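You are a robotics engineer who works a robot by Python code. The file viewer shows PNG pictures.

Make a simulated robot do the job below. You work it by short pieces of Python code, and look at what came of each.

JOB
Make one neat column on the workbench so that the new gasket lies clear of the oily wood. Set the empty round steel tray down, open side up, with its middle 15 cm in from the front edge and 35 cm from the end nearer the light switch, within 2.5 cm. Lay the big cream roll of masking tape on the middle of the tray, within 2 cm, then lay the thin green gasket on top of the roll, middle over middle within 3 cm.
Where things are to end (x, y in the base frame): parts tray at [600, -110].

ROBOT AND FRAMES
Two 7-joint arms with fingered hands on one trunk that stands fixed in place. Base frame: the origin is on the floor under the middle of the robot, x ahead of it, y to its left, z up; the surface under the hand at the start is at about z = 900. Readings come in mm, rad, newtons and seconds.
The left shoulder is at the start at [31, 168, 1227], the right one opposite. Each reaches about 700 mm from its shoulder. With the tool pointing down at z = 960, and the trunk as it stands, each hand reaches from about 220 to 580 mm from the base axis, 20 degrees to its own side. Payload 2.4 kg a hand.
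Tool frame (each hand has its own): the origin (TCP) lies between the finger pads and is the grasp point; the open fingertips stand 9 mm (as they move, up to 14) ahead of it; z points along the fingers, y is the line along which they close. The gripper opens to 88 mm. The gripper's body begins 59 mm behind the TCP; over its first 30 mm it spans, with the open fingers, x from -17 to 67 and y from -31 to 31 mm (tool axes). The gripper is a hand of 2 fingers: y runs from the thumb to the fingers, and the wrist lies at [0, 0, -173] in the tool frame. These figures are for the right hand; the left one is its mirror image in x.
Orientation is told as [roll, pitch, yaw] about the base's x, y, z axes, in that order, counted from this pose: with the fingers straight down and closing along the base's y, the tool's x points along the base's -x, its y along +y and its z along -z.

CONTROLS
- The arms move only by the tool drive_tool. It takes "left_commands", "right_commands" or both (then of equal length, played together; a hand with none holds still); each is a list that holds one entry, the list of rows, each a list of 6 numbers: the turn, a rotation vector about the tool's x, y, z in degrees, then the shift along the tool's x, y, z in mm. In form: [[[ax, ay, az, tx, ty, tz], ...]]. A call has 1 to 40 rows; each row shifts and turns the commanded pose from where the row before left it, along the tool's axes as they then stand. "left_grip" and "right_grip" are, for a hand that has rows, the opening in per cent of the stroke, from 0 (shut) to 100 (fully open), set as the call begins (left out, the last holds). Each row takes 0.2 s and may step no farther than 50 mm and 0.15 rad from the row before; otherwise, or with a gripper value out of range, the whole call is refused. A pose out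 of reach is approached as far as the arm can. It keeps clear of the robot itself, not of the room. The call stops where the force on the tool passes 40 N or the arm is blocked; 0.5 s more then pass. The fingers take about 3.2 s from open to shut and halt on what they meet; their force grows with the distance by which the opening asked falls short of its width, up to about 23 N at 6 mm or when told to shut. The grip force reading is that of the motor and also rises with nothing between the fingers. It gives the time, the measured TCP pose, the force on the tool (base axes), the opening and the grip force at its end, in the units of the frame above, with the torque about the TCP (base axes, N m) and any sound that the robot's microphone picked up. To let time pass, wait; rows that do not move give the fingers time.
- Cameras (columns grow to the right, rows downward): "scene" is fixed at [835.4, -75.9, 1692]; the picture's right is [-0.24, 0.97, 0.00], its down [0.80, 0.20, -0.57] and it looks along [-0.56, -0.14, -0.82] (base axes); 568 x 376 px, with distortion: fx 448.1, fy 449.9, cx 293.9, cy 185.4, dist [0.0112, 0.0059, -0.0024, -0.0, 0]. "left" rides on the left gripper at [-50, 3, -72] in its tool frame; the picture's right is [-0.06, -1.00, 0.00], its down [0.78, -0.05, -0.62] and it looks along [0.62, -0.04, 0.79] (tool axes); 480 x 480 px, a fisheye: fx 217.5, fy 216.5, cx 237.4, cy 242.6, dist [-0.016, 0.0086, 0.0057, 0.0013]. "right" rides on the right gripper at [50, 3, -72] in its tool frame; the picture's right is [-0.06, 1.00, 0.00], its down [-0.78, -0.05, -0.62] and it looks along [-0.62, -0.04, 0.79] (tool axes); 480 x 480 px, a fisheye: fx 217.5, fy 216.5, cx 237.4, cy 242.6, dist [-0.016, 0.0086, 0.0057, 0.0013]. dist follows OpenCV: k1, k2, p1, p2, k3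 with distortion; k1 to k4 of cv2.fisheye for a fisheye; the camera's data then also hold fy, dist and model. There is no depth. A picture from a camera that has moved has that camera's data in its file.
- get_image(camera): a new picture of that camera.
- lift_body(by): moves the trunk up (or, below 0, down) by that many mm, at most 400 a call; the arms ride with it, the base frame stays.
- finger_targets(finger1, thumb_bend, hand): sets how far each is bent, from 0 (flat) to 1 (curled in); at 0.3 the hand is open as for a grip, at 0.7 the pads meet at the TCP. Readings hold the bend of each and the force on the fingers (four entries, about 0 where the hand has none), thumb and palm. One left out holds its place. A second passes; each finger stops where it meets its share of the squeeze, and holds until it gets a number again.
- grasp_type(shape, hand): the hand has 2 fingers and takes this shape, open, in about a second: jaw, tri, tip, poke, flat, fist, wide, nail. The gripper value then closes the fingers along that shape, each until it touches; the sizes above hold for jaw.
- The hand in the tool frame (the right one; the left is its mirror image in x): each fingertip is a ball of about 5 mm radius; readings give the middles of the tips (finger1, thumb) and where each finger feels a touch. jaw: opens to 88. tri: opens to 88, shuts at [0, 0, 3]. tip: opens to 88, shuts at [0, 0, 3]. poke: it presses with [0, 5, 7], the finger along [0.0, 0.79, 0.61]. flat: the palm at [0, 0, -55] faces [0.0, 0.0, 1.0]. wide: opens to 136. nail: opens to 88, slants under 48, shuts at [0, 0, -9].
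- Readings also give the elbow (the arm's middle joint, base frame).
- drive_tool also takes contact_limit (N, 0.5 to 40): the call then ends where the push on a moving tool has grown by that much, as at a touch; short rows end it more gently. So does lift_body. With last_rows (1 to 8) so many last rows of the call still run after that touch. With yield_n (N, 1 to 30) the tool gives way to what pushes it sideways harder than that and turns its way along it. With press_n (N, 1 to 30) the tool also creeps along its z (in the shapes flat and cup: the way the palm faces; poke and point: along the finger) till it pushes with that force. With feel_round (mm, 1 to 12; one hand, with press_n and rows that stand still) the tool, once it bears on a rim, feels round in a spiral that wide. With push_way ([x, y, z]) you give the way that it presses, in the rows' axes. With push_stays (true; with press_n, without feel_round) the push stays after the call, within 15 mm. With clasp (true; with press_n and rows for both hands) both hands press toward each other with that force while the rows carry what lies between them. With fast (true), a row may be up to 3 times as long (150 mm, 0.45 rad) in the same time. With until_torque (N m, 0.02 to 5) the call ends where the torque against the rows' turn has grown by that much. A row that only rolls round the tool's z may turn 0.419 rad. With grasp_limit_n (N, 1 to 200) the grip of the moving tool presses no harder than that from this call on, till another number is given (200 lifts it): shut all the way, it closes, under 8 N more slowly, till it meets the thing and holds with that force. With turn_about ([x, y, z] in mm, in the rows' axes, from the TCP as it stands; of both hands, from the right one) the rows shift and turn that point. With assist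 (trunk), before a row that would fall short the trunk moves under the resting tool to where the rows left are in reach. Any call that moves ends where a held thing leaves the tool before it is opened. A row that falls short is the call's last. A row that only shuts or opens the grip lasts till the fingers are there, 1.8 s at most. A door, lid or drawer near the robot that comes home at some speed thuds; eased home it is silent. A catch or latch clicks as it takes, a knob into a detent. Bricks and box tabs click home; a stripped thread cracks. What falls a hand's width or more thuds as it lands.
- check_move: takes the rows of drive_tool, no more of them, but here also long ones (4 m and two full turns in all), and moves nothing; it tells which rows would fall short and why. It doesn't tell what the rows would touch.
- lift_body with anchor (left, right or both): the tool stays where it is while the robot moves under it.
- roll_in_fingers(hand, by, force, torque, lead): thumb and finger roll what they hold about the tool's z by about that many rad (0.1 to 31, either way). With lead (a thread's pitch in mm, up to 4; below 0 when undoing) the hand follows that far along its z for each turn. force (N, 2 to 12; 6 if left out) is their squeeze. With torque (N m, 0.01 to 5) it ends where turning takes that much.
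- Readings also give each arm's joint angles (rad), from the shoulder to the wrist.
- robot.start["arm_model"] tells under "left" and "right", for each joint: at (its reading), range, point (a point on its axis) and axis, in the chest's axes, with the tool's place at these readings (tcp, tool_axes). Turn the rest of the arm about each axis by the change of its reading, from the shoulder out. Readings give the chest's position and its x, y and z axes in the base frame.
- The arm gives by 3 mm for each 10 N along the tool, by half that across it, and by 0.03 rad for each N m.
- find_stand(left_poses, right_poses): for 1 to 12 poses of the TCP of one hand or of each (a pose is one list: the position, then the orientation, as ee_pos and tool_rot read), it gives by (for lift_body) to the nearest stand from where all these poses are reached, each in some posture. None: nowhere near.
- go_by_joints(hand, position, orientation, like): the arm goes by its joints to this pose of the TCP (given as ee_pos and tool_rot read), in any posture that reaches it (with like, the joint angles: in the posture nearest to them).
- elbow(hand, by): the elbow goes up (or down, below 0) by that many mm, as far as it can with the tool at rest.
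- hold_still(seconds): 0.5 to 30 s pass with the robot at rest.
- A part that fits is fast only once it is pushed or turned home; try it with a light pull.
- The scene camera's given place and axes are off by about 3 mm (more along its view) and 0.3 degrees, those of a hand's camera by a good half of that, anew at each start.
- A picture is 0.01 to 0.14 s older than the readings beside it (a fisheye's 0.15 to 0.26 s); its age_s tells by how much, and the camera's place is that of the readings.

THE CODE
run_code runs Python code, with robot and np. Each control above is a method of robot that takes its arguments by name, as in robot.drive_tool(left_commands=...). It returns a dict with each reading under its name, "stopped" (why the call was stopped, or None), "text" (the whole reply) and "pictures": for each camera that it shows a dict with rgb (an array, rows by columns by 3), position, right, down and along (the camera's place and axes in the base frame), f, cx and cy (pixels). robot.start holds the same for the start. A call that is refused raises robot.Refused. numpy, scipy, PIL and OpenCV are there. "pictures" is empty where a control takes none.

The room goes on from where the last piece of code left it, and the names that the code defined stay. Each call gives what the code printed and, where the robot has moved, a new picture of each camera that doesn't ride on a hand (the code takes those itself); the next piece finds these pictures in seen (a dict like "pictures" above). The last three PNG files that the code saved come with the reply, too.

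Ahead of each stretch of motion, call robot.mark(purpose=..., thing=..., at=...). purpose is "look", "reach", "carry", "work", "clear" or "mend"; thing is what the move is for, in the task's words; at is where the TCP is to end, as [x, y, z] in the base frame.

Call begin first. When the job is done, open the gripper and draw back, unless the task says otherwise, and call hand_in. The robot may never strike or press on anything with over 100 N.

Request:
begin()

```text
The code runs in /workdir/runs/start0.
time_s: 0.0
left_ee_pos: [356.2, -23.7, 1202.1]
left_tool_rot: [0.002, 0.001, 0.003]
left_ft_force: [-0.4, 0.3, 0.5]
left_torque: [0.02, 0.0, -0.01]
left_width: 87.8
left_grip_force: 0.0
left_shape: jaw
left_bend: [0.3, 0.3]
left_finger forces: [0.0, 0.0, 0.2, 0.0, 0.0, 0.1]
left_fingertips: [[-0.4, 49.1, 3.1], [-0.3, -50.6, 3.2]]
left_joint angles: [1.73, 0.201, -1.154, 1.588, -1.438, 2.005, -0.129]
left_elbow: [297.1, 197.4, 1267.2]
right_ee_pos: [300.8, -329.2, 1128.4]
right_tool_rot: [0.001, 0.003, 0.0]
right_ft_force: [1.1, 0.6, -0.4]
right_torque: [-0.04, -0.02, 0.03]
right_width: 88.0
right_grip_force: 0.1
right_shape: jaw
right_bend: [0.3, 0.3]
right_finger forces: [0.0, 0.0, 0.0, 0.0, 0.0, 0.0]
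right_fingertips: [[-1.0, 48.9, 4.3], [-0.5, -49.7, 3.4]]
right_joint angles: [0.799, 1.36, -0.356, 2.039, 1.614, -2.005, -0.981]
right_elbow: [96.8, -431.0, 1195.9]
trunk travel left (down, up): [-456.0, 394.0]
chest position: [13.1, -1.6, 1226.6]
chest axes: [[0.999, 0.0005, -0.0457], [-0.0004, 1.0, 0.0016], [0.0457, -0.0015, 0.999]]
at 0 s; pictures: scene
```

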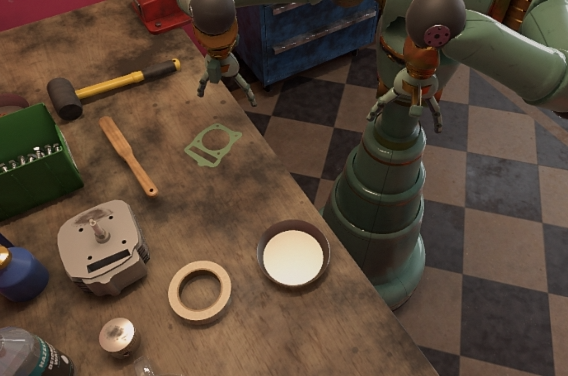

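```python
from PIL import Image
import cv2
print(robot.start.keys())
print(robot.start['arm_model'])
P={}
for c in ['scene','left','right']:
    r=robot.get_image(camera=c)
    P[c]=r['pictures'][c]
    print({k:v for k,v in P[c].items() if k!='rgb'})
    im=Image.fromarray(P[c]['rgb'])
    s=3 if c=='scene' else 2
    im.resize((im.width*s,im.height*s),Image.LANCZOS).save(c+'.png')
```

```text
dict_keys(['stopped', 'text', 'time_s', 'left_ee_pos', 'left_tool_rot', 'left_ft_force', 'left_torque', 'left_width', 'left_grip_force', 'left_shape', 'left_bend', 'left_finger forces', 'left_fingertips', 'left_joint angles', 'left_elbow', 'right_ee_pos', 'right_tool_rot', 'right_ft_force', 'right_torque', 'right_width', 'right_grip_force', 'right_shape', 'right_bend', 'right_finger forces', 'right_fingertips', 'right_joint angles', 'right_elbow', 'trunk travel left (down, up)', 'chest position', 'chest axes', 'pictures', 'arm_model'])
{'left': {'at': [1.73014, 0.19984, -1.15384, 1.58825, -1.43867, 2.00503, -0.12863], 'range': [[-1.15192, 2.96706], [-0.40143, 2.56563], [-2.56563, 2.56563], [0.03491, 2.51327], [-2.86234, 2.86234], [-2.00713, 2.00713], [-3.00197, 3.00197]], 'point': [[16.2, 105.6, 0.1], [16.2, 169.7, 0.0], [94.7, 185.9, 12.8], [280.9, 198.9, 54.6], [315.2, 132.1, 93.3], [331.6, -20.4, 165.9], [334.3, -20.5, 110.9]], 'axis': [[-0.0001, -1.0, 0.0016], [-0.1617, 0.0016, 0.9868], [-0.9672, -0.1988, -0.1582], [0.2272, -0.3983, -0.8887], [-0.0967, 0.8988, -0.4275], [0.9905, 0.129, 0.0472], [-0.0479, 0.002, 0.9989]], 'slides': [False, False, False, False, False, False, False], 'tcp': [339.9, -20.8, -7.0], 'tool_axes': [[-0.9989, -0.0007, -0.0479], [-0.0006, 1.0, -0.002], [0.0479, -0.002, -0.9989]]}, 'right': {'at': [0.79901, 1.36048, -0.35622, 2.03854, 1.61513, -2.00486,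 -0.98157], 'range': [[-1.15192, 2.96706], [-0.40143, 2.56563], [-2.56563, 2.56563], [0.03491, 2.51327], [-2.86234, 2.86234], [-2.00713, 2.00713], [-3.00197, 3.00197]], 'point': [[16.2, -101.8, 0.4], [16.2, -165.9, 0.5], [28.4, -245.3, -11.1], [81.4, -428.4, -26.3], [154.7, -411.0, 11.9], [279.1, -325.0, 89.0], [281.7, -325.2, 34.1]], 'axis': [[-0.0001, -1.0, 0.0016], [-0.6951, -0.0011, -0.7189], [0.15, -0.9782, -0.1436], [-0.4165, -0.1943, 0.8881], [0.7327, 0.5066, 0.4544], [0.5562, -0.8305, 0.0292], [0.0477, -0.0031, -0.9989]], 'slides': [False, False, False, False, False, False, False], 'tcp': [287.3, -325.6, -83.9], 'tool_axes': [[-0.9989, -0.0014, -0.0477], [-0.0013, 1.0, -0.0032], [0.0477, -0.0031, -0.9989]]}}
{'position': array([ 835.4,  -75.9, 1692. ]), 'right': array([-0.2397,  0.9708,  0.    ]), 'down': array([ 0.7957,  0.1965, -0.573 ]), 'along': array([-0.5563, -0.1373, -0.8196]), 'f': 448.1, 'cx': 293.9, 'cy': 185.4, 'fy': 449.9, 'dist': array([ 0.0112,  0.0059, -0.0024, -0.    ,  0.    ]), 'model': 'radial', 'age_s': 0.039}
{'position': array([ 405.1,  -20.4, 1275.5]), 'right': array([ 6.35e-02, -9.98e-01,  1.00e-04]), 'down': array([-0.7833, -0.0498,  0.6197]), 'along': array([-0.6185, -0.0394, -0.7848]), 'f': 217.5, 'cx': 237.4, 'cy': 242.6, 'fy': 216.5, 'dist': array([-0.016 ,  0.0086,  0.0057,  0.0013]), 'model': 'fisheye', 'age_s': 0.205}
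{'position': array([ 250.7, -326.1, 1198.7]), 'right': array([6.110e-02, 9.981e-01, 7.000e-04]), 'down': array([ 0.7845, -0.0485,  0.6184]), 'along': array([ 0.6173, -0.0373, -0.7859]), 'f': 217.5, 'cx': 237.4, 'cy': 242.6, 'fy': 216.5, 'dist': array([-0.016 ,  0.0086,  0.0057,  0.0013]), 'model': 'fisheye', 'age_s': 0.211}
at 0 s; pictures: scene.png, left.png, right.png
```

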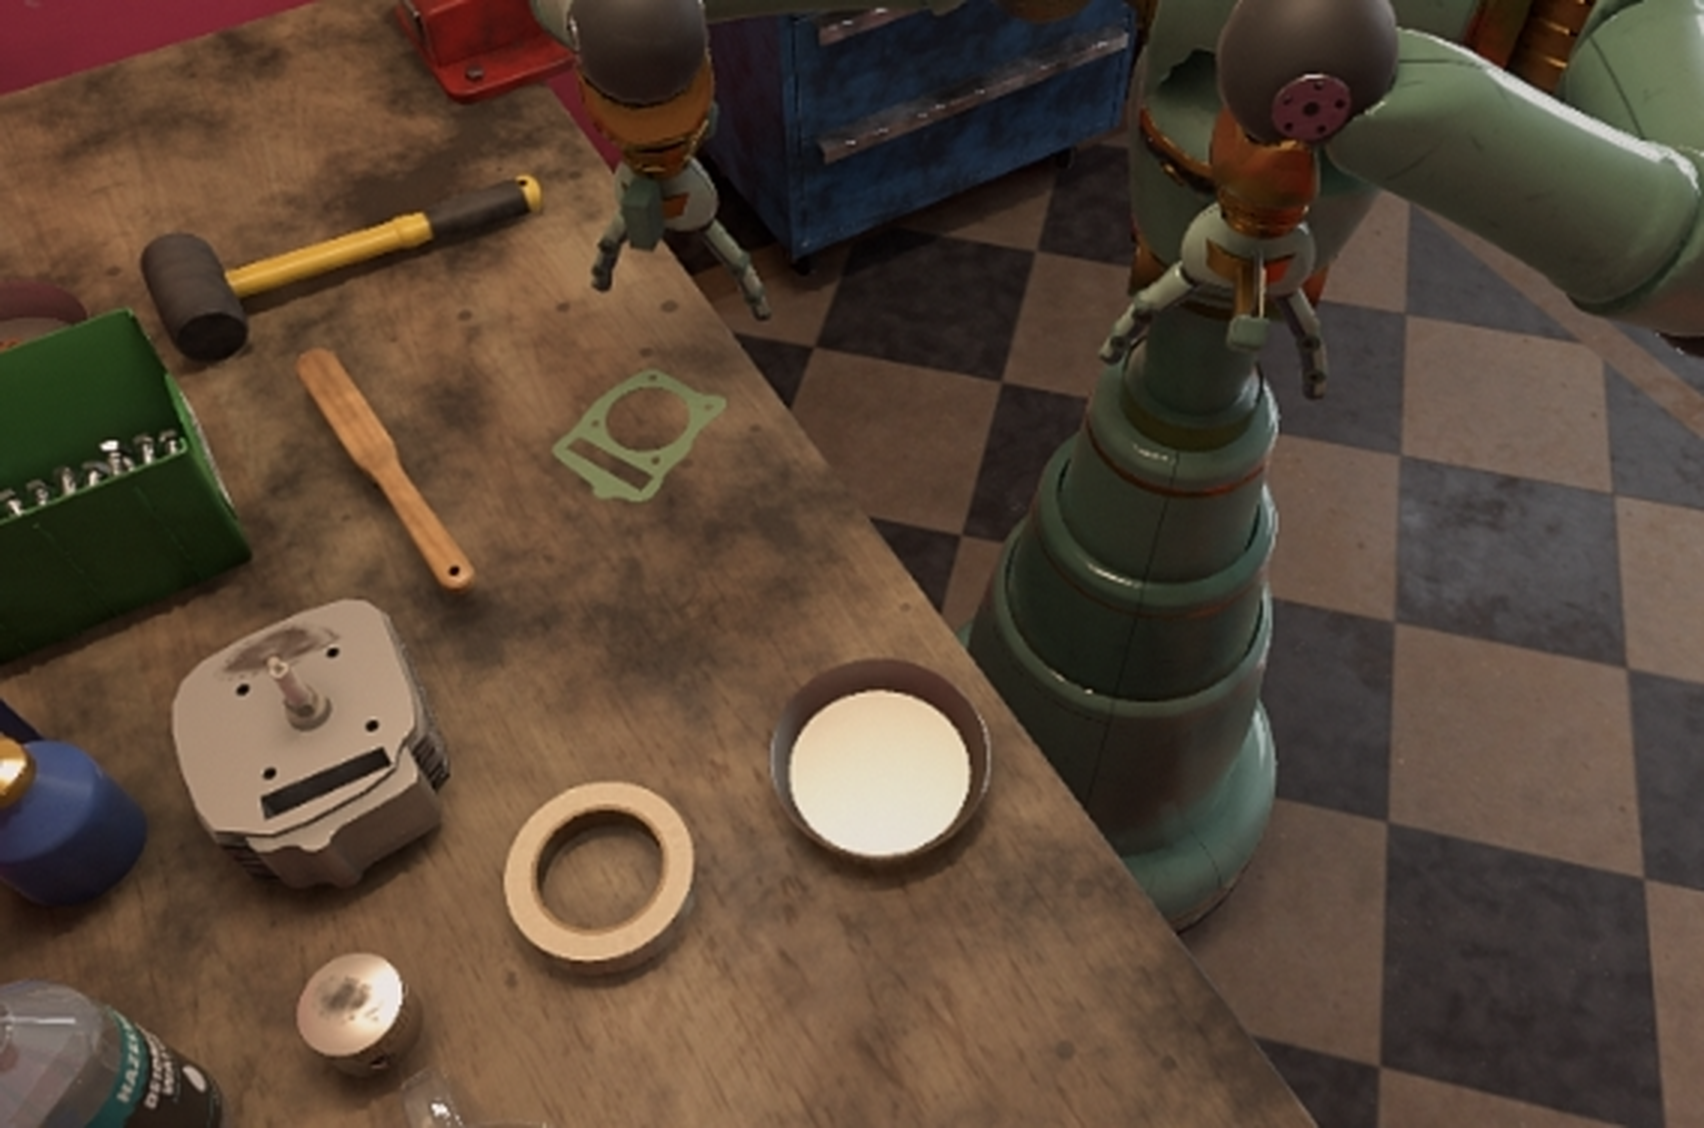

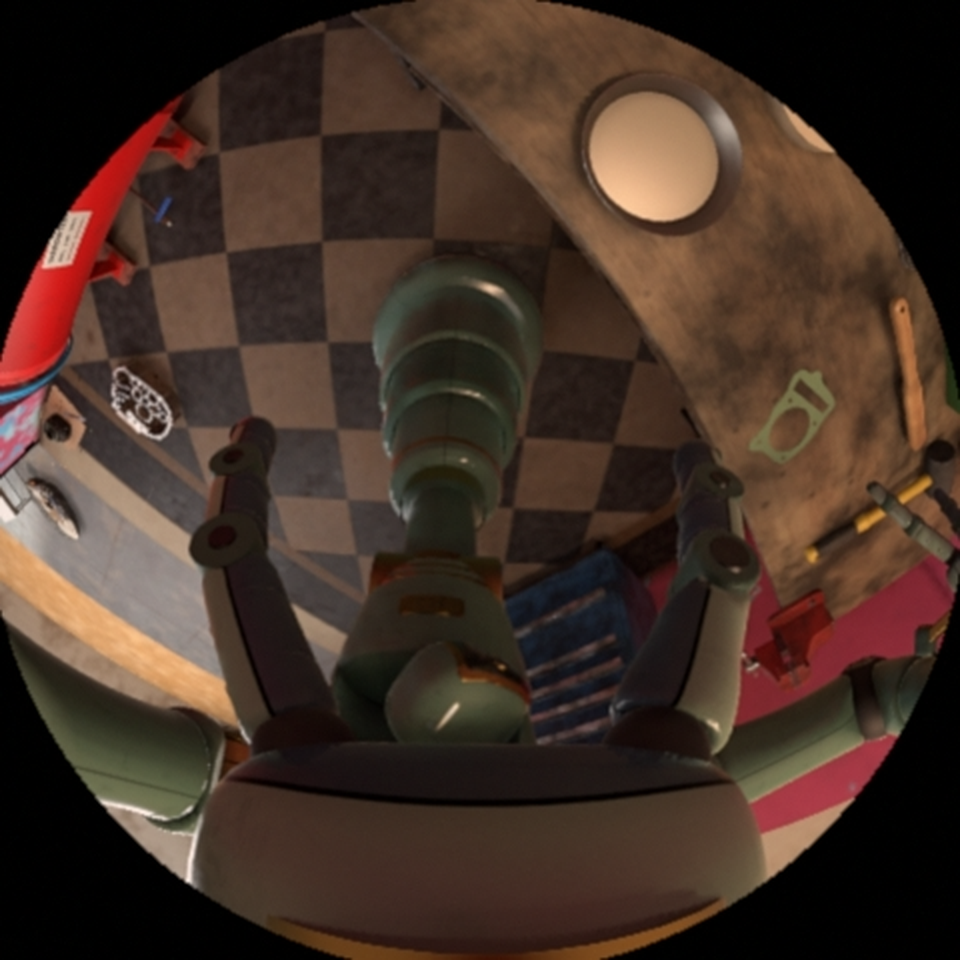

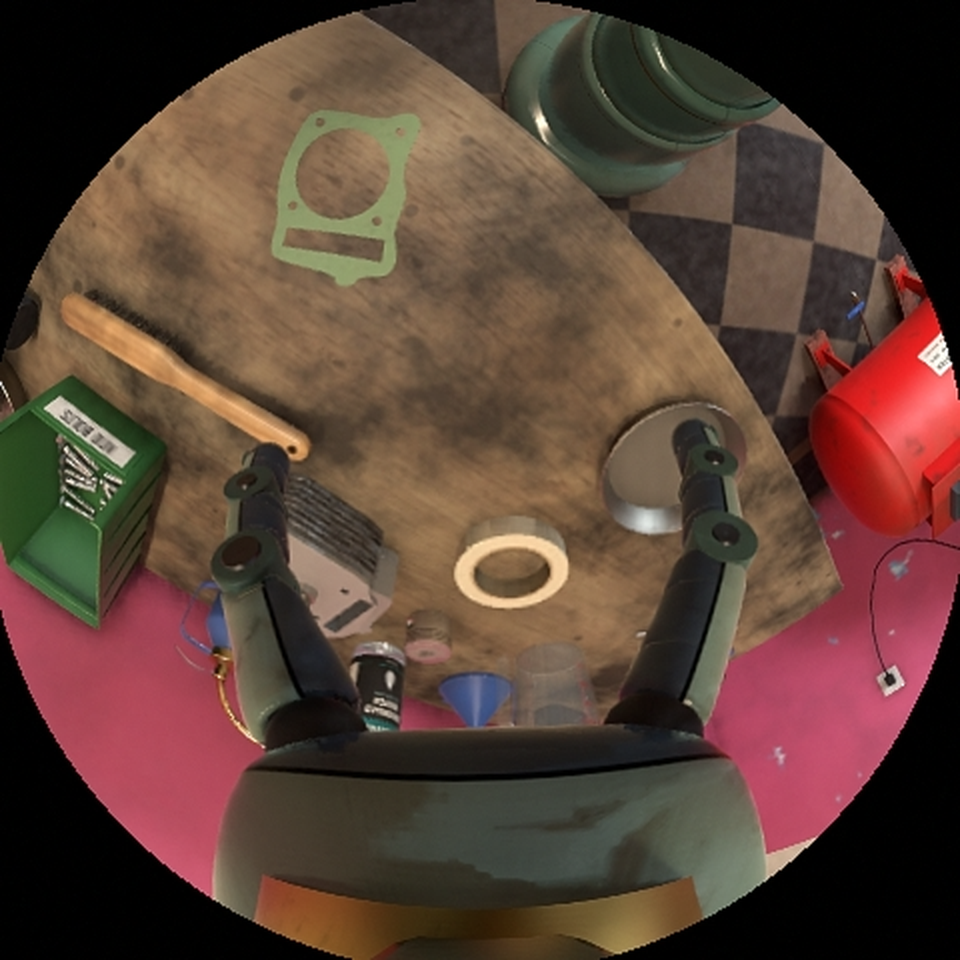

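```python
from scipy.spatial.transform import Rotation as Rot
from scipy.optimize import least_squares
def KK(p): return np.array([[p['f'],0,p['cx']],[0,p['fy'],p['cy']],[0,0,1.]])
def RR(p): return np.array([p['right'],p['down'],p['along']],float)
def proj(p,X):
    X=np.atleast_2d(np.array(X,float))
    c=(X-np.array(p['position']))@RR(p).T
    d=np.array(p['dist'],float)
    if p['model']=='fisheye':
        r=np.hypot(c[:,0],c[:,1]); th=np.arctan2(r,c[:,2])
        td=th*(1+d[0]*th**2+d[1]*th**4+d[2]*th**6+d[3]*th**8)
        u=c[:,0]/np.maximum(r,1e-9)*td; v=c[:,1]/np.maximum(r,1e-9)*td
    else:
        x=c[:,0]/c[:,2]; y=c[:,1]/c[:,2]; r2=x*x+y*y
        k=1+d[0]*r2+d[1]*r2**2+d[4]*r2**3
        u=x*k+2*d[2]*x*y+d[3]*(r2+2*x*x); v=y*k+d[2]*(r2+2*y*y)+2*d[3]*x*y
    return np.stack([u*p['f']+p['cx'],v*p['fy']+p['cy']],1)
def rays(p,uv):
    uv=np.array(uv,float).reshape(-1,1,2)
    d=np.array(p['dist'],float)
    if p['model']=='fisheye':
        u=(uv[:,0,0]-p['cx'])/p['f']; v=(uv[:,0,1]-p['cy'])/p['fy']
        td=np.hypot(u,v); th=td.copy()
        for i in range(30):
            th=th-(th*(1+d[0]*th**2+d[1]*th**4+d[2]*th**6+d[3]*th**8)-td)/(1+3*d[0]*th**2+5*d[1]*th**4+7*d[2]*th**6+9*d[3]*th**8)
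        c=np.stack([u/td*np.sin(th),v/td*np.sin(th),np.cos(th)],1)
    else:
        n=cv2.undistortPoints(uv,KK(p),d).reshape(-1,2)
        c=np.c_[n,np.ones(len(n))]
    w=c@RR(p)
    return w/np.linalg.norm(w,axis=1,keepdims=True)
def onz(p,uv,z):
    w=rays(p,uv); o=np.array(p['position'])
    return o+w*((z-o[2])/w[:,2])[:,None]
def tri(obs):
    A=np.zeros((3,3));b=np.zeros(3)
    for p,uv in obs:
        w=rays(p,uv)[0]; M=np.eye(3)-np.outer(w,w); A+=M; b+=M@np.array(p['position'])
    X=np.linalg.solve(A,b)
    return X,[np.round(proj(p,X)[0]-uv,1) for p,uv in obs]
def topview(p,z,x0,x1,y0,y1,s=2,grid=50):
    # picture: up=+x, left=+y
    xs=np.arange(x1,x0,-1/s); ys=np.arange(y1,y0,-1/s)
    Xg,Yg=np.meshgrid(xs,ys,indexing='ij')
    uv=proj(p,np.c_[Xg.ravel(),Yg.ravel(),np.full(Xg.size,z)]).astype(np.float32)
    im=cv2.remap(p['rgb'],uv[:,0].reshape(Xg.shape),uv[:,1].reshape(Xg.shape),cv2.INTER_CUBIC).copy()
    if grid:
        ov=im.copy()
        for x in range(int(np.ceil(x0/grid))*grid,int(x1),grid):
            r=int((x1-x)*s); cv2.line(ov,(0,r),(im.shape[1],r),(0,255,255),1); cv2.putText(ov,str(x),(2,r-2),0,0.45,(255,255,0),1);cv2.putText(im,str(x),(2,r-2),0,0.45,(255,255,0),1)
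        for y in range(int(np.ceil(y0/grid))*grid,int(y1),grid):
            c=int((y1-y)*s); cv2.line(ov,(c,0),(c,im.shape[0]),(0,255,255),1); cv2.putText(ov,str(y),(c+2,12),0,0.45,(255,255,0),1);cv2.putText(im,str(y),(c+2,12),0,0.45,(255,255,0),1)
        im=cv2.addWeighted(im,0.7,ov,0.3,0)
    return im
def crop(p,u0,v0,u1,v1,s,name):
    Image.fromarray(p['rgb']).crop((u0,v0,u1,v1)).resize(((u1-u0)*s,(v1-v0)*s),Image.BICUBIC).save(name)
Image.fromarray(topview(P['scene'],900,150,850,-600,200,1.5)).save('a.png')
Image.fromarray(topview(P['right'],900,150,1000,-600,350,1.2)).save('b.png')
Image.fromarray(topview(P['left'],900,150,850,-600,200,1.5)).save('c.png')
s3=lambda u,v:((u+.5)/3-.5,(v+.5)/3-.5)
s2=lambda u,v:((u+.5)/2-.5,(v+.5)/2-.5)
for a,b in [((653,378),(320,122)),((708,406),(399,131)),((595,424),(292,205)),((655,460),(376,221)),((454,571),(293,449))]:
    print(tri([(P['scene'],s3(*a)),(P['right'],s2(*b))]))
```

```text
(array([ 184.60180827, -419.13380705,  912.37638335]), [array([0.7, 0.1]), array([-1.2,  0.4])])
(array([ 200.82083096, -369.73751937,  911.69702666]), [array([ 0.4, -0. ]), array([-0.7,  0.3])])
(array([ 236.8581811 , -447.52244705,  908.44760466]), [array([0.9, 0.3]), array([-1.5,  0.5])])
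(array([ 259.4527893, -391.4227094,  909.6540262]), [array([0.8, 0.1]), array([-1.3,  0.5])])
(array([ 408.7845068 , -475.2250928 ,  943.51849714]), [array([1.5, 0.7]), array([-2. ,  0.7])])
at 0 s; pictures: a.png, b.png, c.png
```

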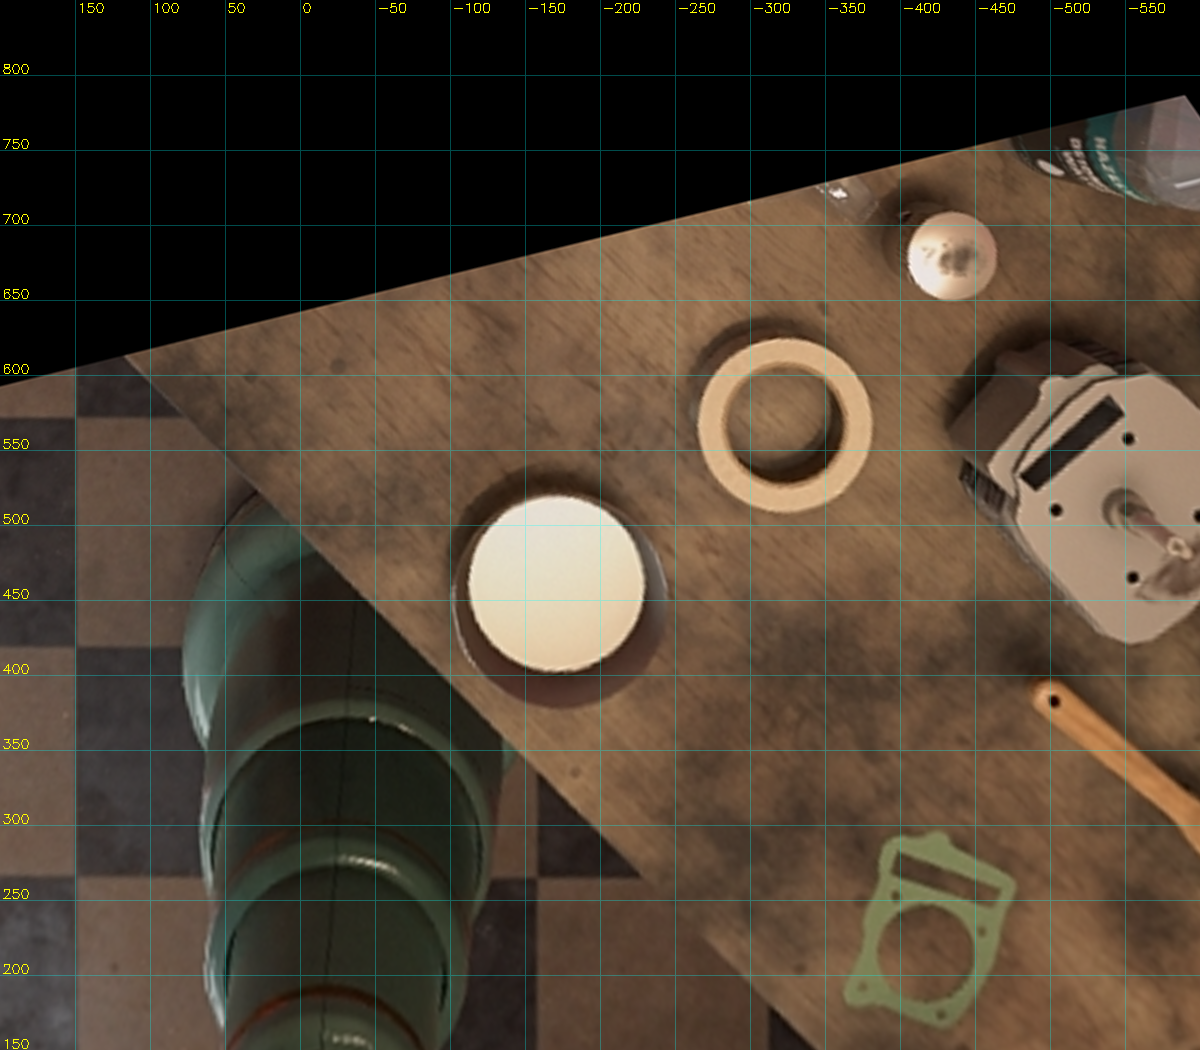

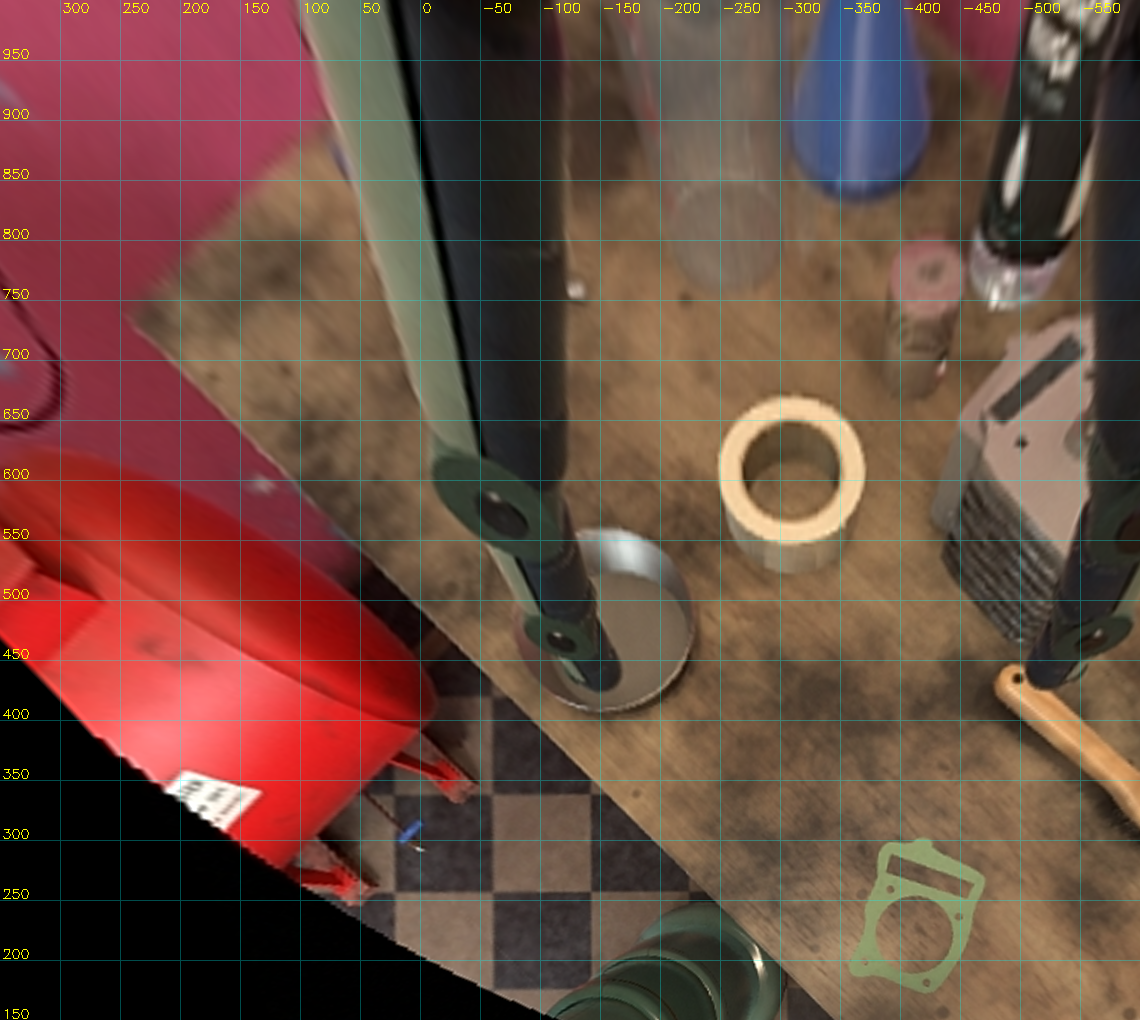

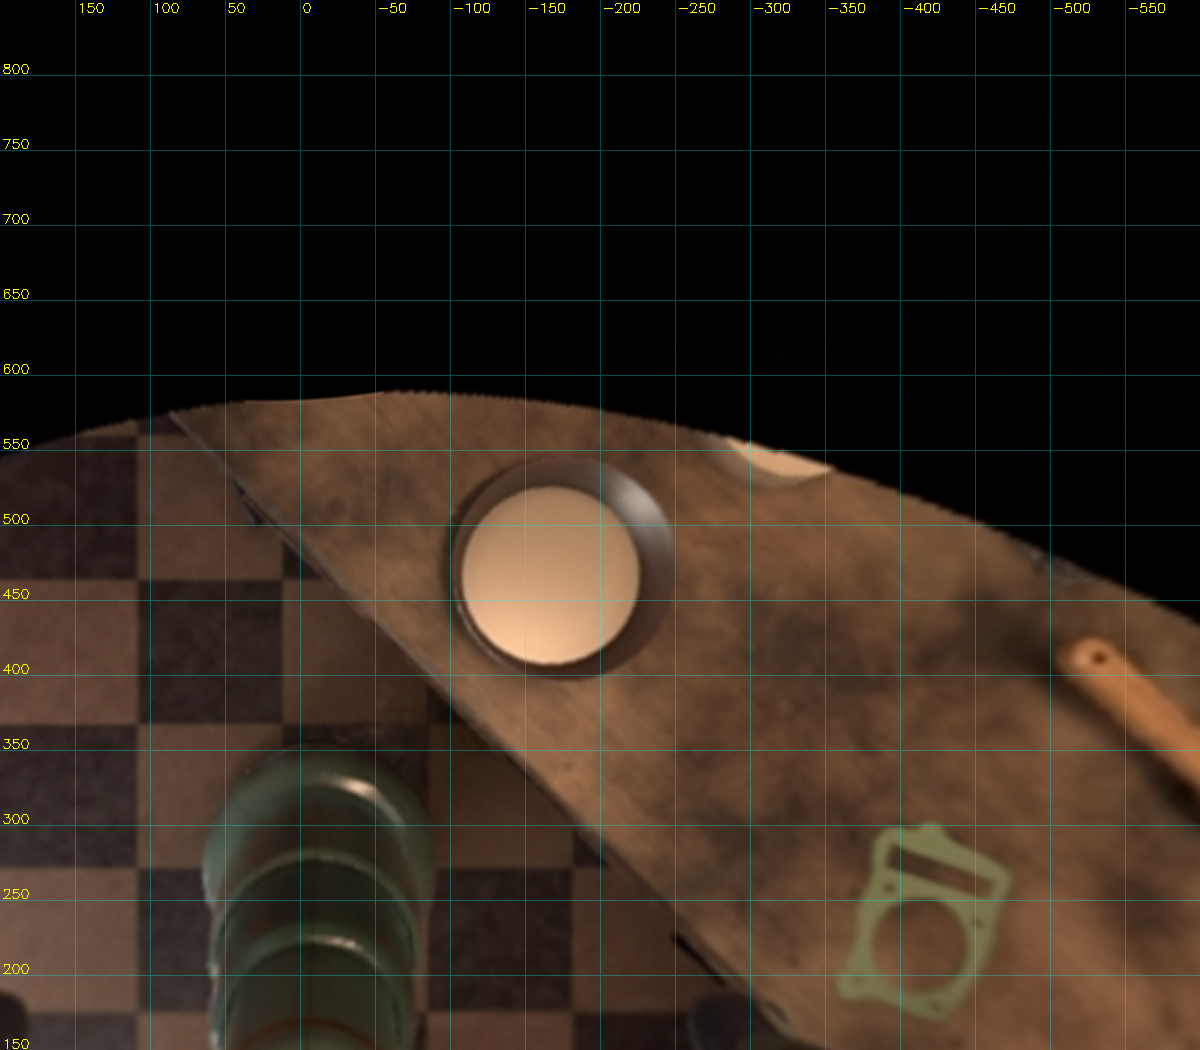

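```python
def avg(c,n=6):
    ps=[robot.get_image(camera=c)['pictures'][c] for i in range(n)]
    p=dict(ps[-1]); p['rgb']=np.mean([q['rgb'].astype(float) for q in ps],0).round().astype(np.uint8); return p
for c in P: P[c]=avg(c)
crop(P['scene'],155,205,345,340,8,'a.png')
crop(P['left'],275,20,390,130,10,'b.png')
crop(P['right'],210,185,390,320,8,'c.png')
```

```text
at 0 s; pictures: a.png, b.png, c.png
```

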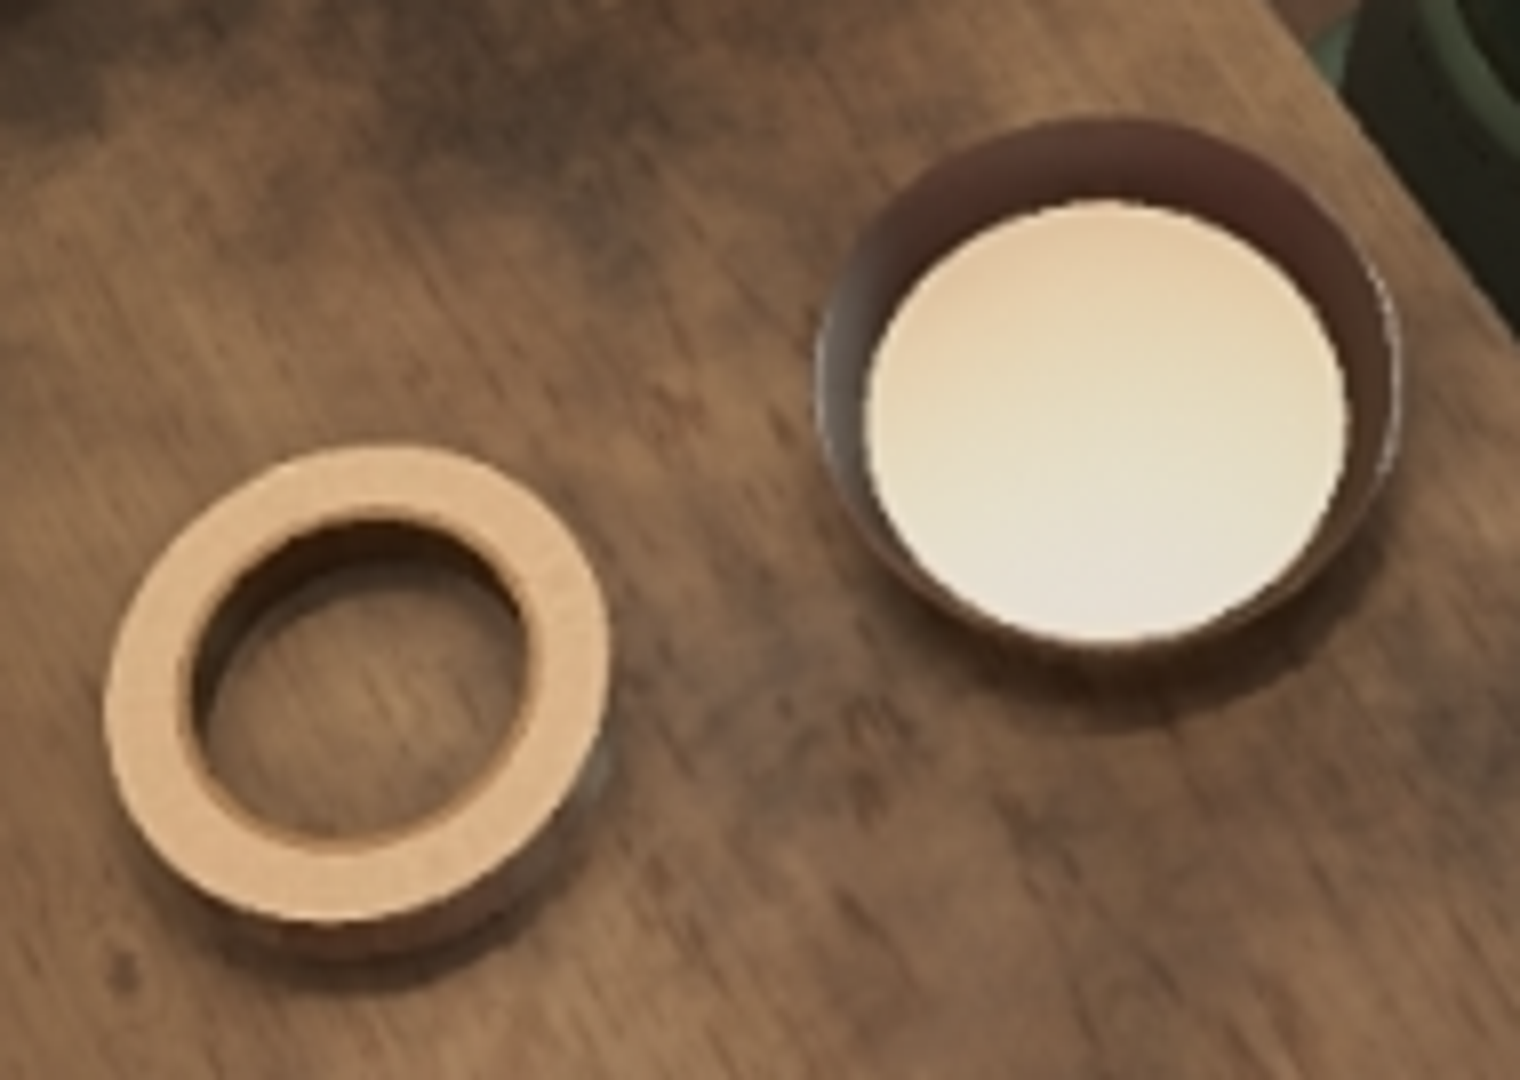

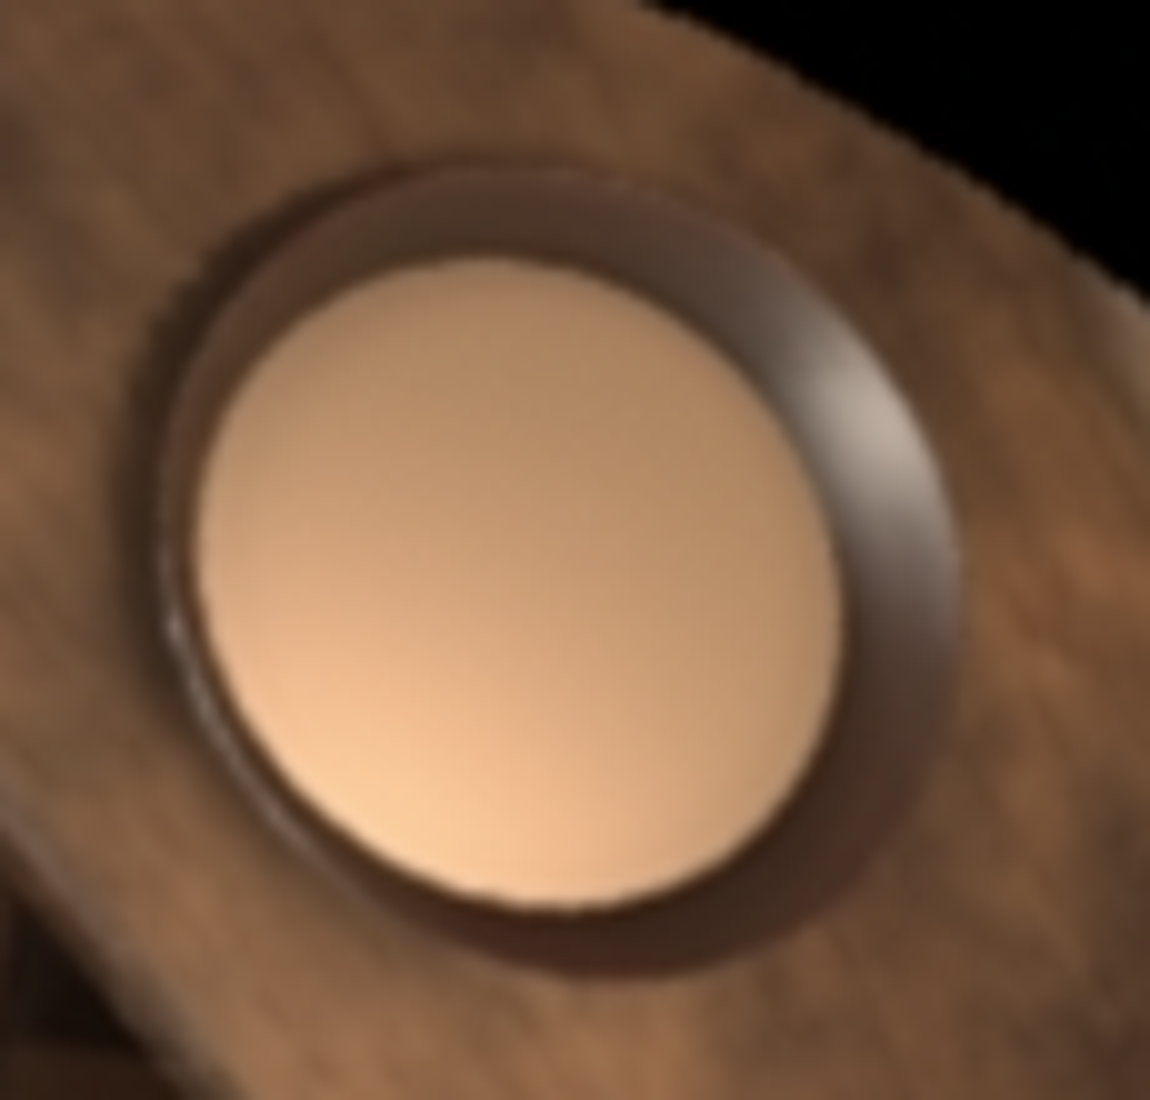

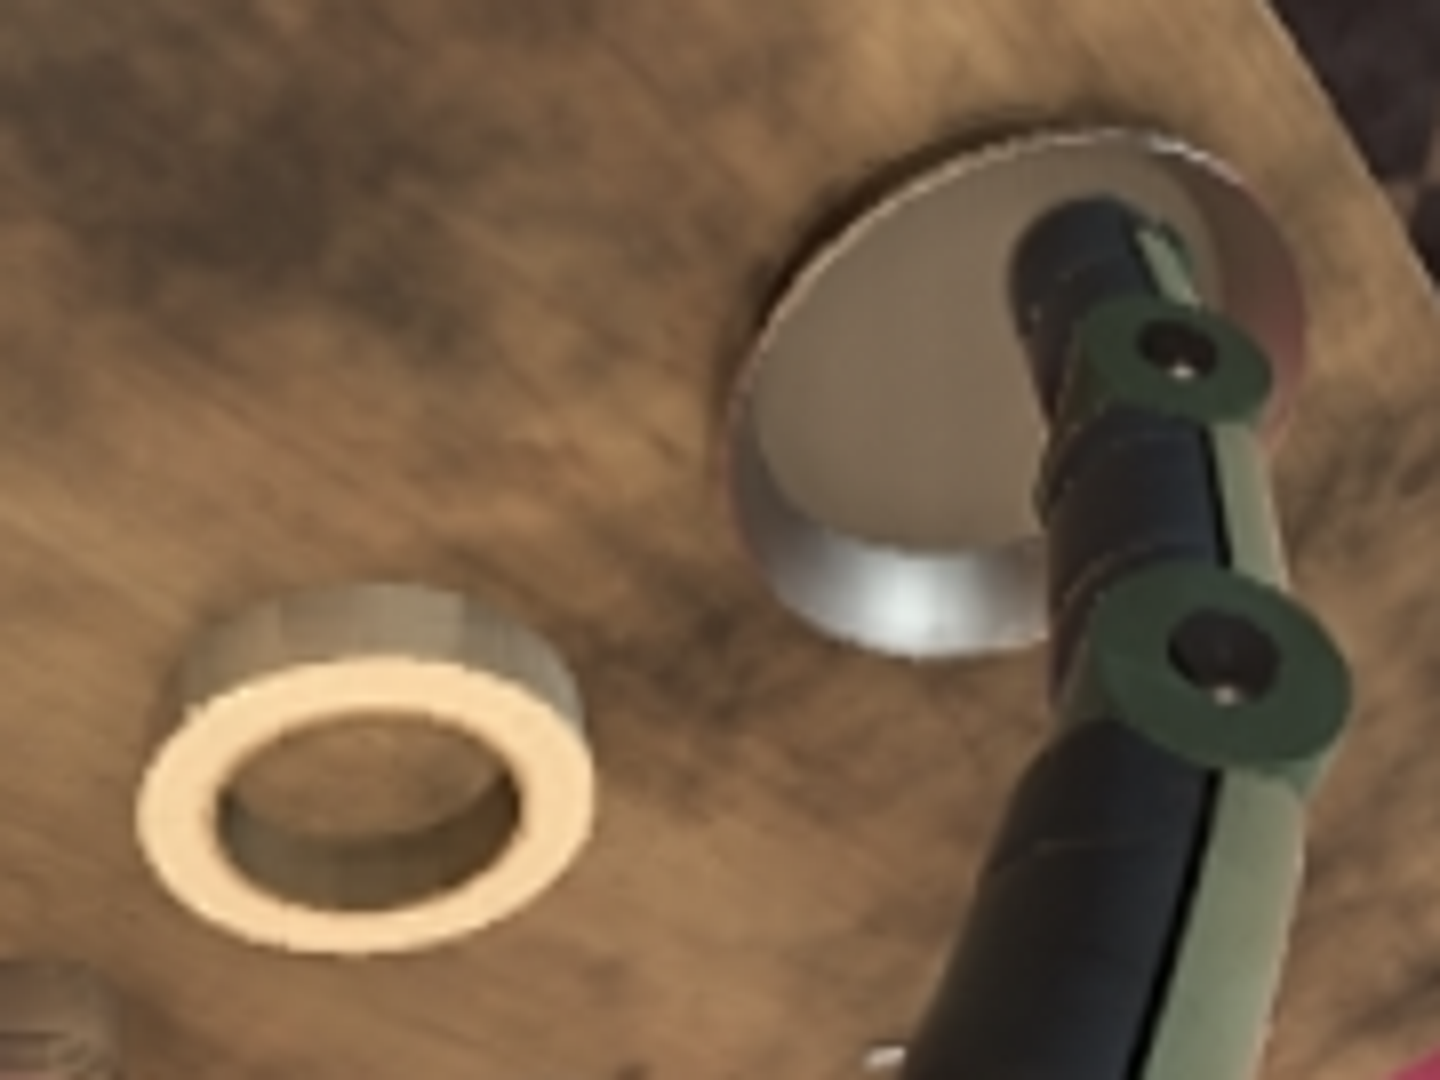

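```python
def cp(pts,u0,v0,s): return (np.array(pts,float)+.5)/s-.5+[u0,v0]
S=lambda pts:cp(pts,155,205,8); L=lambda pts:cp(pts,275,20,10); Rr=lambda pts:cp(pts,210,185,8)
obs={
'floor':[('scene',S([(866,420),(1105,200),(1348,420),(1105,641),(935,267),(1277,267)])),('left',L([(197,540),(485,258),(842,620),(560,910),(290,783),(740,370)])),('right',Rr([(755,415),(800,510),(930,553),(1215,240)]))],
'rim':[('scene',S([(814,385),(1105,115),(1404,385),(1105,655),(900,195),(1315,195)])),('left',L([(157,540),(500,160),(962,590),(620,982),(260,820),(850,330)])),('right',Rr([(728,460),(1100,127),(1305,320),(920,658),(850,222),(780,600)]))],
'roll_o':[('scene',S([(105,705),(390,445),(610,655),(325,922),(200,518),(520,845)])),('right',Rr([(137,815),(385,657),(594,790),(355,953)]))],
'roll_i':[('scene',S([(192,695),(378,520),(527,665),(335,840)])),('right',Rr([(218,815),(375,716),(521,800),(360,908)]))],
'roll_b':[('scene',S([(350,962),(615,750)])),('right',Rr([(385,583),(180,690),(570,680)]))],
}
def circ(pts):
    A=np.c_[2*pts[:,:2],np.ones(len(pts))]; b=(pts[:,:2]**2).sum(1); s=np.linalg.lstsq(A,b,rcond=None)[0]
    return np.round([s[0],s[1],np.sqrt(s[2]+s[0]**2+s[1]**2)],1)
for k,zs in [('floor',[900,902,905]),('rim',[920,925,930]),('roll_o',[920,925,930]),('roll_i',[925]),('roll_b',[900])]:
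    for z in zs:
        print(k,z,[(c,circ(onz(P[c],uv,z))) for c,uv in obs[k] if len(uv)>2])
Image.fromarray(topview(P['right'],901,160,320,-490,-340,6,10)).save('a.png')
Image.fromarray(topview(P['scene'],901,160,320,-490,-340,6,10)).save('b.png')
Image.fromarray(topview(P['left'],901,160,320,-490,-340,6,10)).save('c.png')
```

```text
floor 900 [('scene', array([ 460.6, -170.4,   58.5])), ('left', array([ 466.5, -167. ,   59.4])), ('right', array([ 465.5, -165.5,   58.4]))]
floor 902 [('scene', array([ 461.5, -170.2,   58.3])), ('left', array([ 466.2, -166.3,   59.1])), ('right', array([ 464.1, -166.6,   58. ]))]
floor 905 [('scene', array([ 462.9, -169.8,   58.1])), ('left', array([ 465.7, -165.1,   58.6])), ('right', array([ 461.9, -168.2,   57.4]))]
rim 920 [('scene', array([ 459.8, -170.1,   70.5])), ('left', array([ 467.1, -167.1,   71.5])), ('right', array([ 468.1, -164.4,   70.9]))]
rim 925 [('scene', array([ 462.3, -169.5,   70. ])), ('left', array([ 466.2, -165. ,   70.5])), ('right', array([ 464.2, -167.3,   69.6]))]
rim 930 [('scene', array([ 464.7, -168.9,   69.6])), ('left', array([ 465.3, -163. ,   69.5])), ('right', array([ 460.3, -170.2,   68.3]))]
roll_o 920 [('scene', array([ 573.6, -316.7,   56.5])), ('right', array([ 584.5, -310.5,   57.2]))]
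roll_o 925 [('scene', array([ 575.3, -315.1,   56.1])), ('right', array([ 578.5, -310.8,   56.2]))]
roll_o 930 [('scene', array([ 577. , -313.6,   55.7])), ('right', array([ 572.5, -311.1,   55.1]))]
roll_i 925 [('scene', array([ 575.6, -314.7,   37.5])), ('right', array([ 577.9, -310. ,   36.9]))]
roll_b 900 [('right', array([ 573.8, -307.5,   51.1]))]
at 0 s; pictures: a.png, b.png, c.png
```

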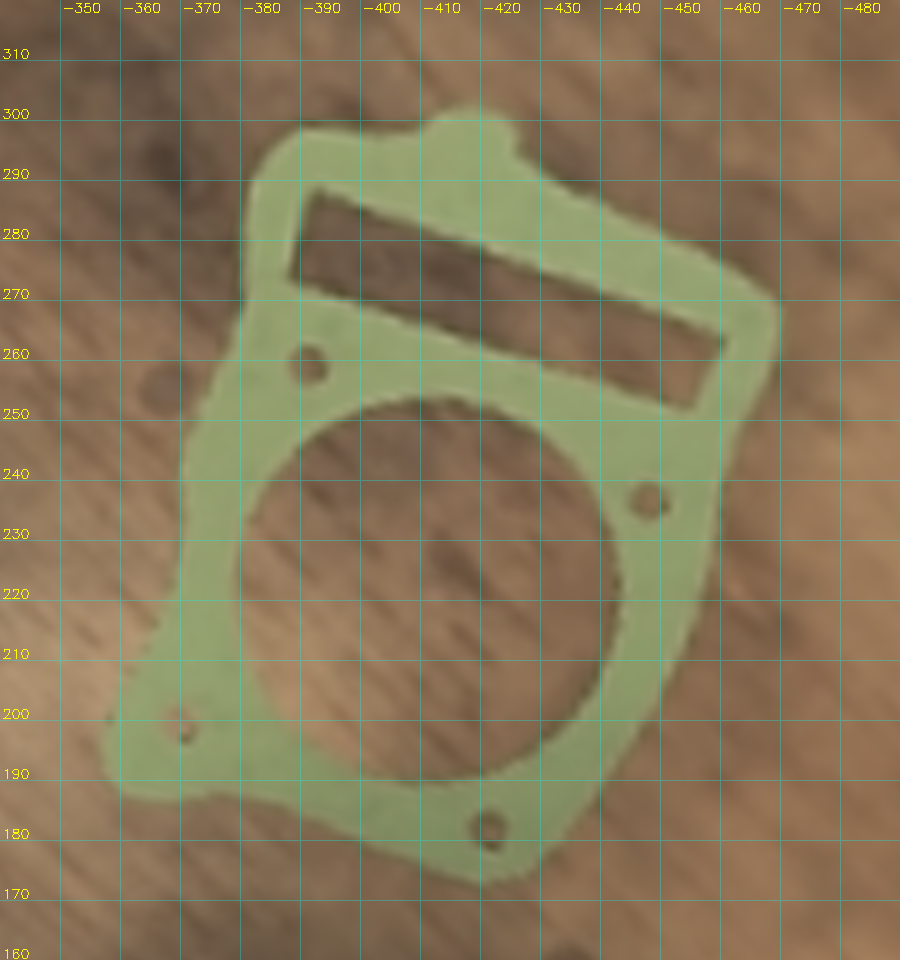

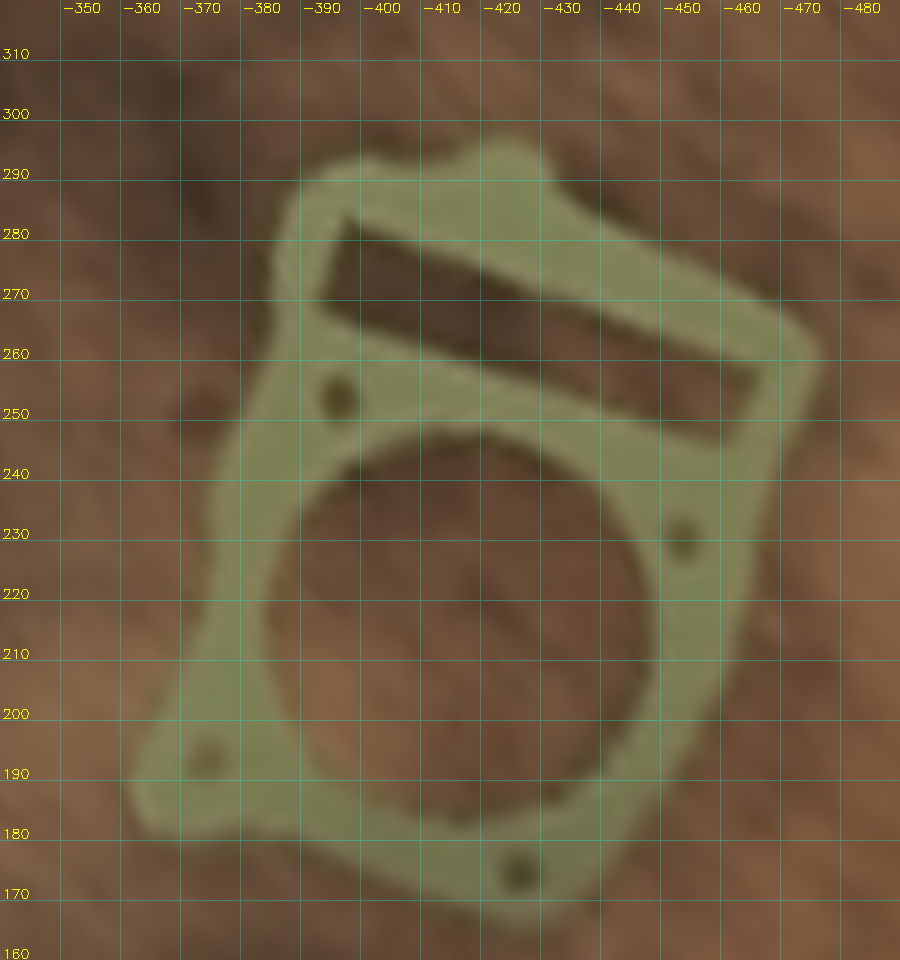

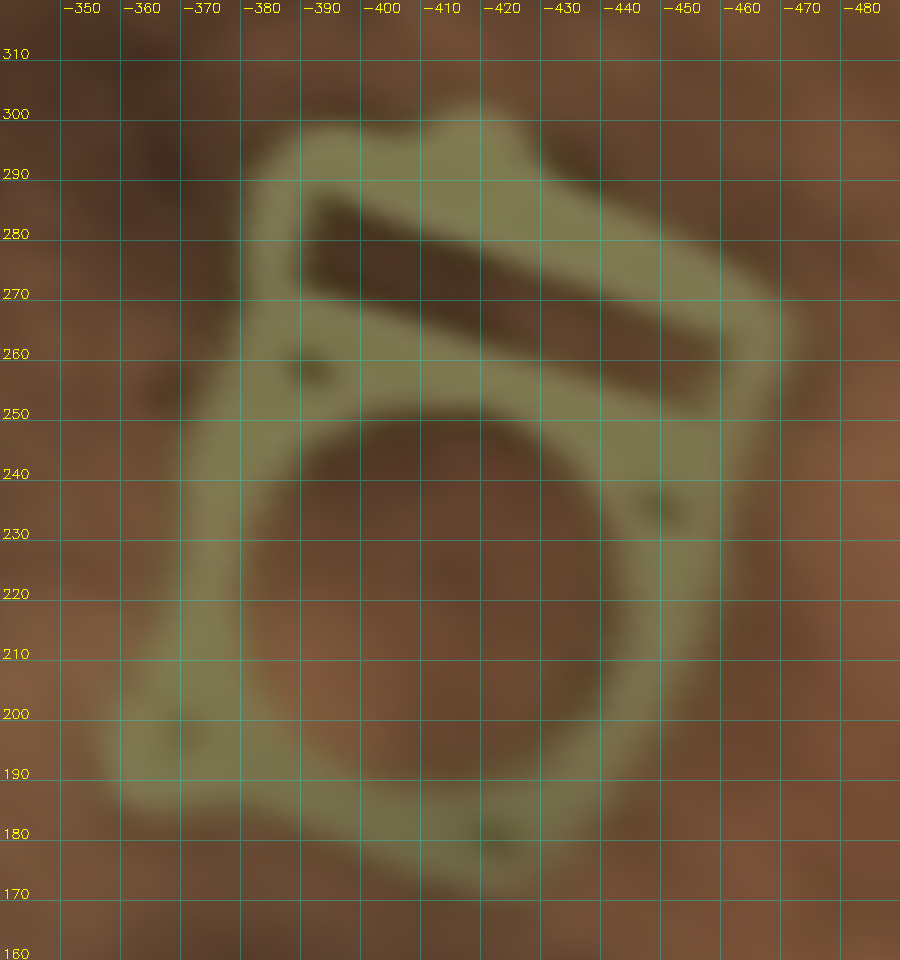

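```python
R0=np.diag([-1.,1,-1])
def Rof(rpy): return Rot.from_euler('xyz',rpy).as_matrix()@R0
def rpy(R): return Rot.from_matrix(R@R0.T).as_euler('xyz')
def Ryaw(yaw,tx=0,ty=0):
    return Rot.from_euler('z',yaw,degrees=True).as_matrix()@R0@Rot.from_rotvec([tx,0,0],degrees=True).as_matrix()@Rot.from_rotvec([0,ty,0],degrees=True).as_matrix()
def pose(r,h='right'): return np.array(r[h+'_ee_pos'],float),Rof(r[h+'_tool_rot'])
def torows(p,R,poses):
    rows=[]
    for q,Q in poses:
        q=np.array(q,float)
        rows.append([float(v) for v in np.r_[Rot.from_matrix(R.T@Q).as_rotvec(degrees=True),R.T@(q-p)]]); p,R=q,Q
    return rows
last=robot.start
p0,Rc=pose(last)
def chk(poses,h='right'):
    p,R=pose(last,h)
    r=robot.check_move(**{h+'_commands':[torows(p,R,poses)]}); print(r['text']); return r
for yaw,tx in [(90,22),(-90,-22)]:
    Q=Ryaw(yaw,tx); print(np.round(Q,2))
    r=chk([([380,-166,980],Q),([402,-166,912],Q),([402,-166,950],Q),([537,-110,950],Q),([537,-110,912],Q)])
def fs(poses,h='right'):
    r=robot.find_stand(**{h+'_poses':[[float(v) for v in np.r_[q,rpy(Q)]] for q,Q in poses]}); print(r['text'])
fs([([533,-300,922],Ryaw(75))])
fs([([553,-110,922],Ryaw(90))])
fs([([600,-110,922],Ryaw(0))])
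fs([([650,-110,922],Ryaw(0))])
```

```text
[[-0.   -0.93  0.37]
 [-1.    0.   -0.  ]
 [ 0.   -0.37 -0.93]]
every row is in reach
right fingertips at the last pose, as now bent (base frame): [[492.0, -109.0, 890.0], [583.0, -109.0, 928.0]]
[[-0.    0.93  0.37]
 [ 1.    0.    0.  ]
 [ 0.    0.37 -0.93]]
every row is in reach
right fingertips at the last pose, as now bent (base frame): [[583.0, -109.0, 927.0], [492.0, -109.0, 891.0]]
by: None
by: None
by: None
by: None
at 0 s; pictures: scene
```

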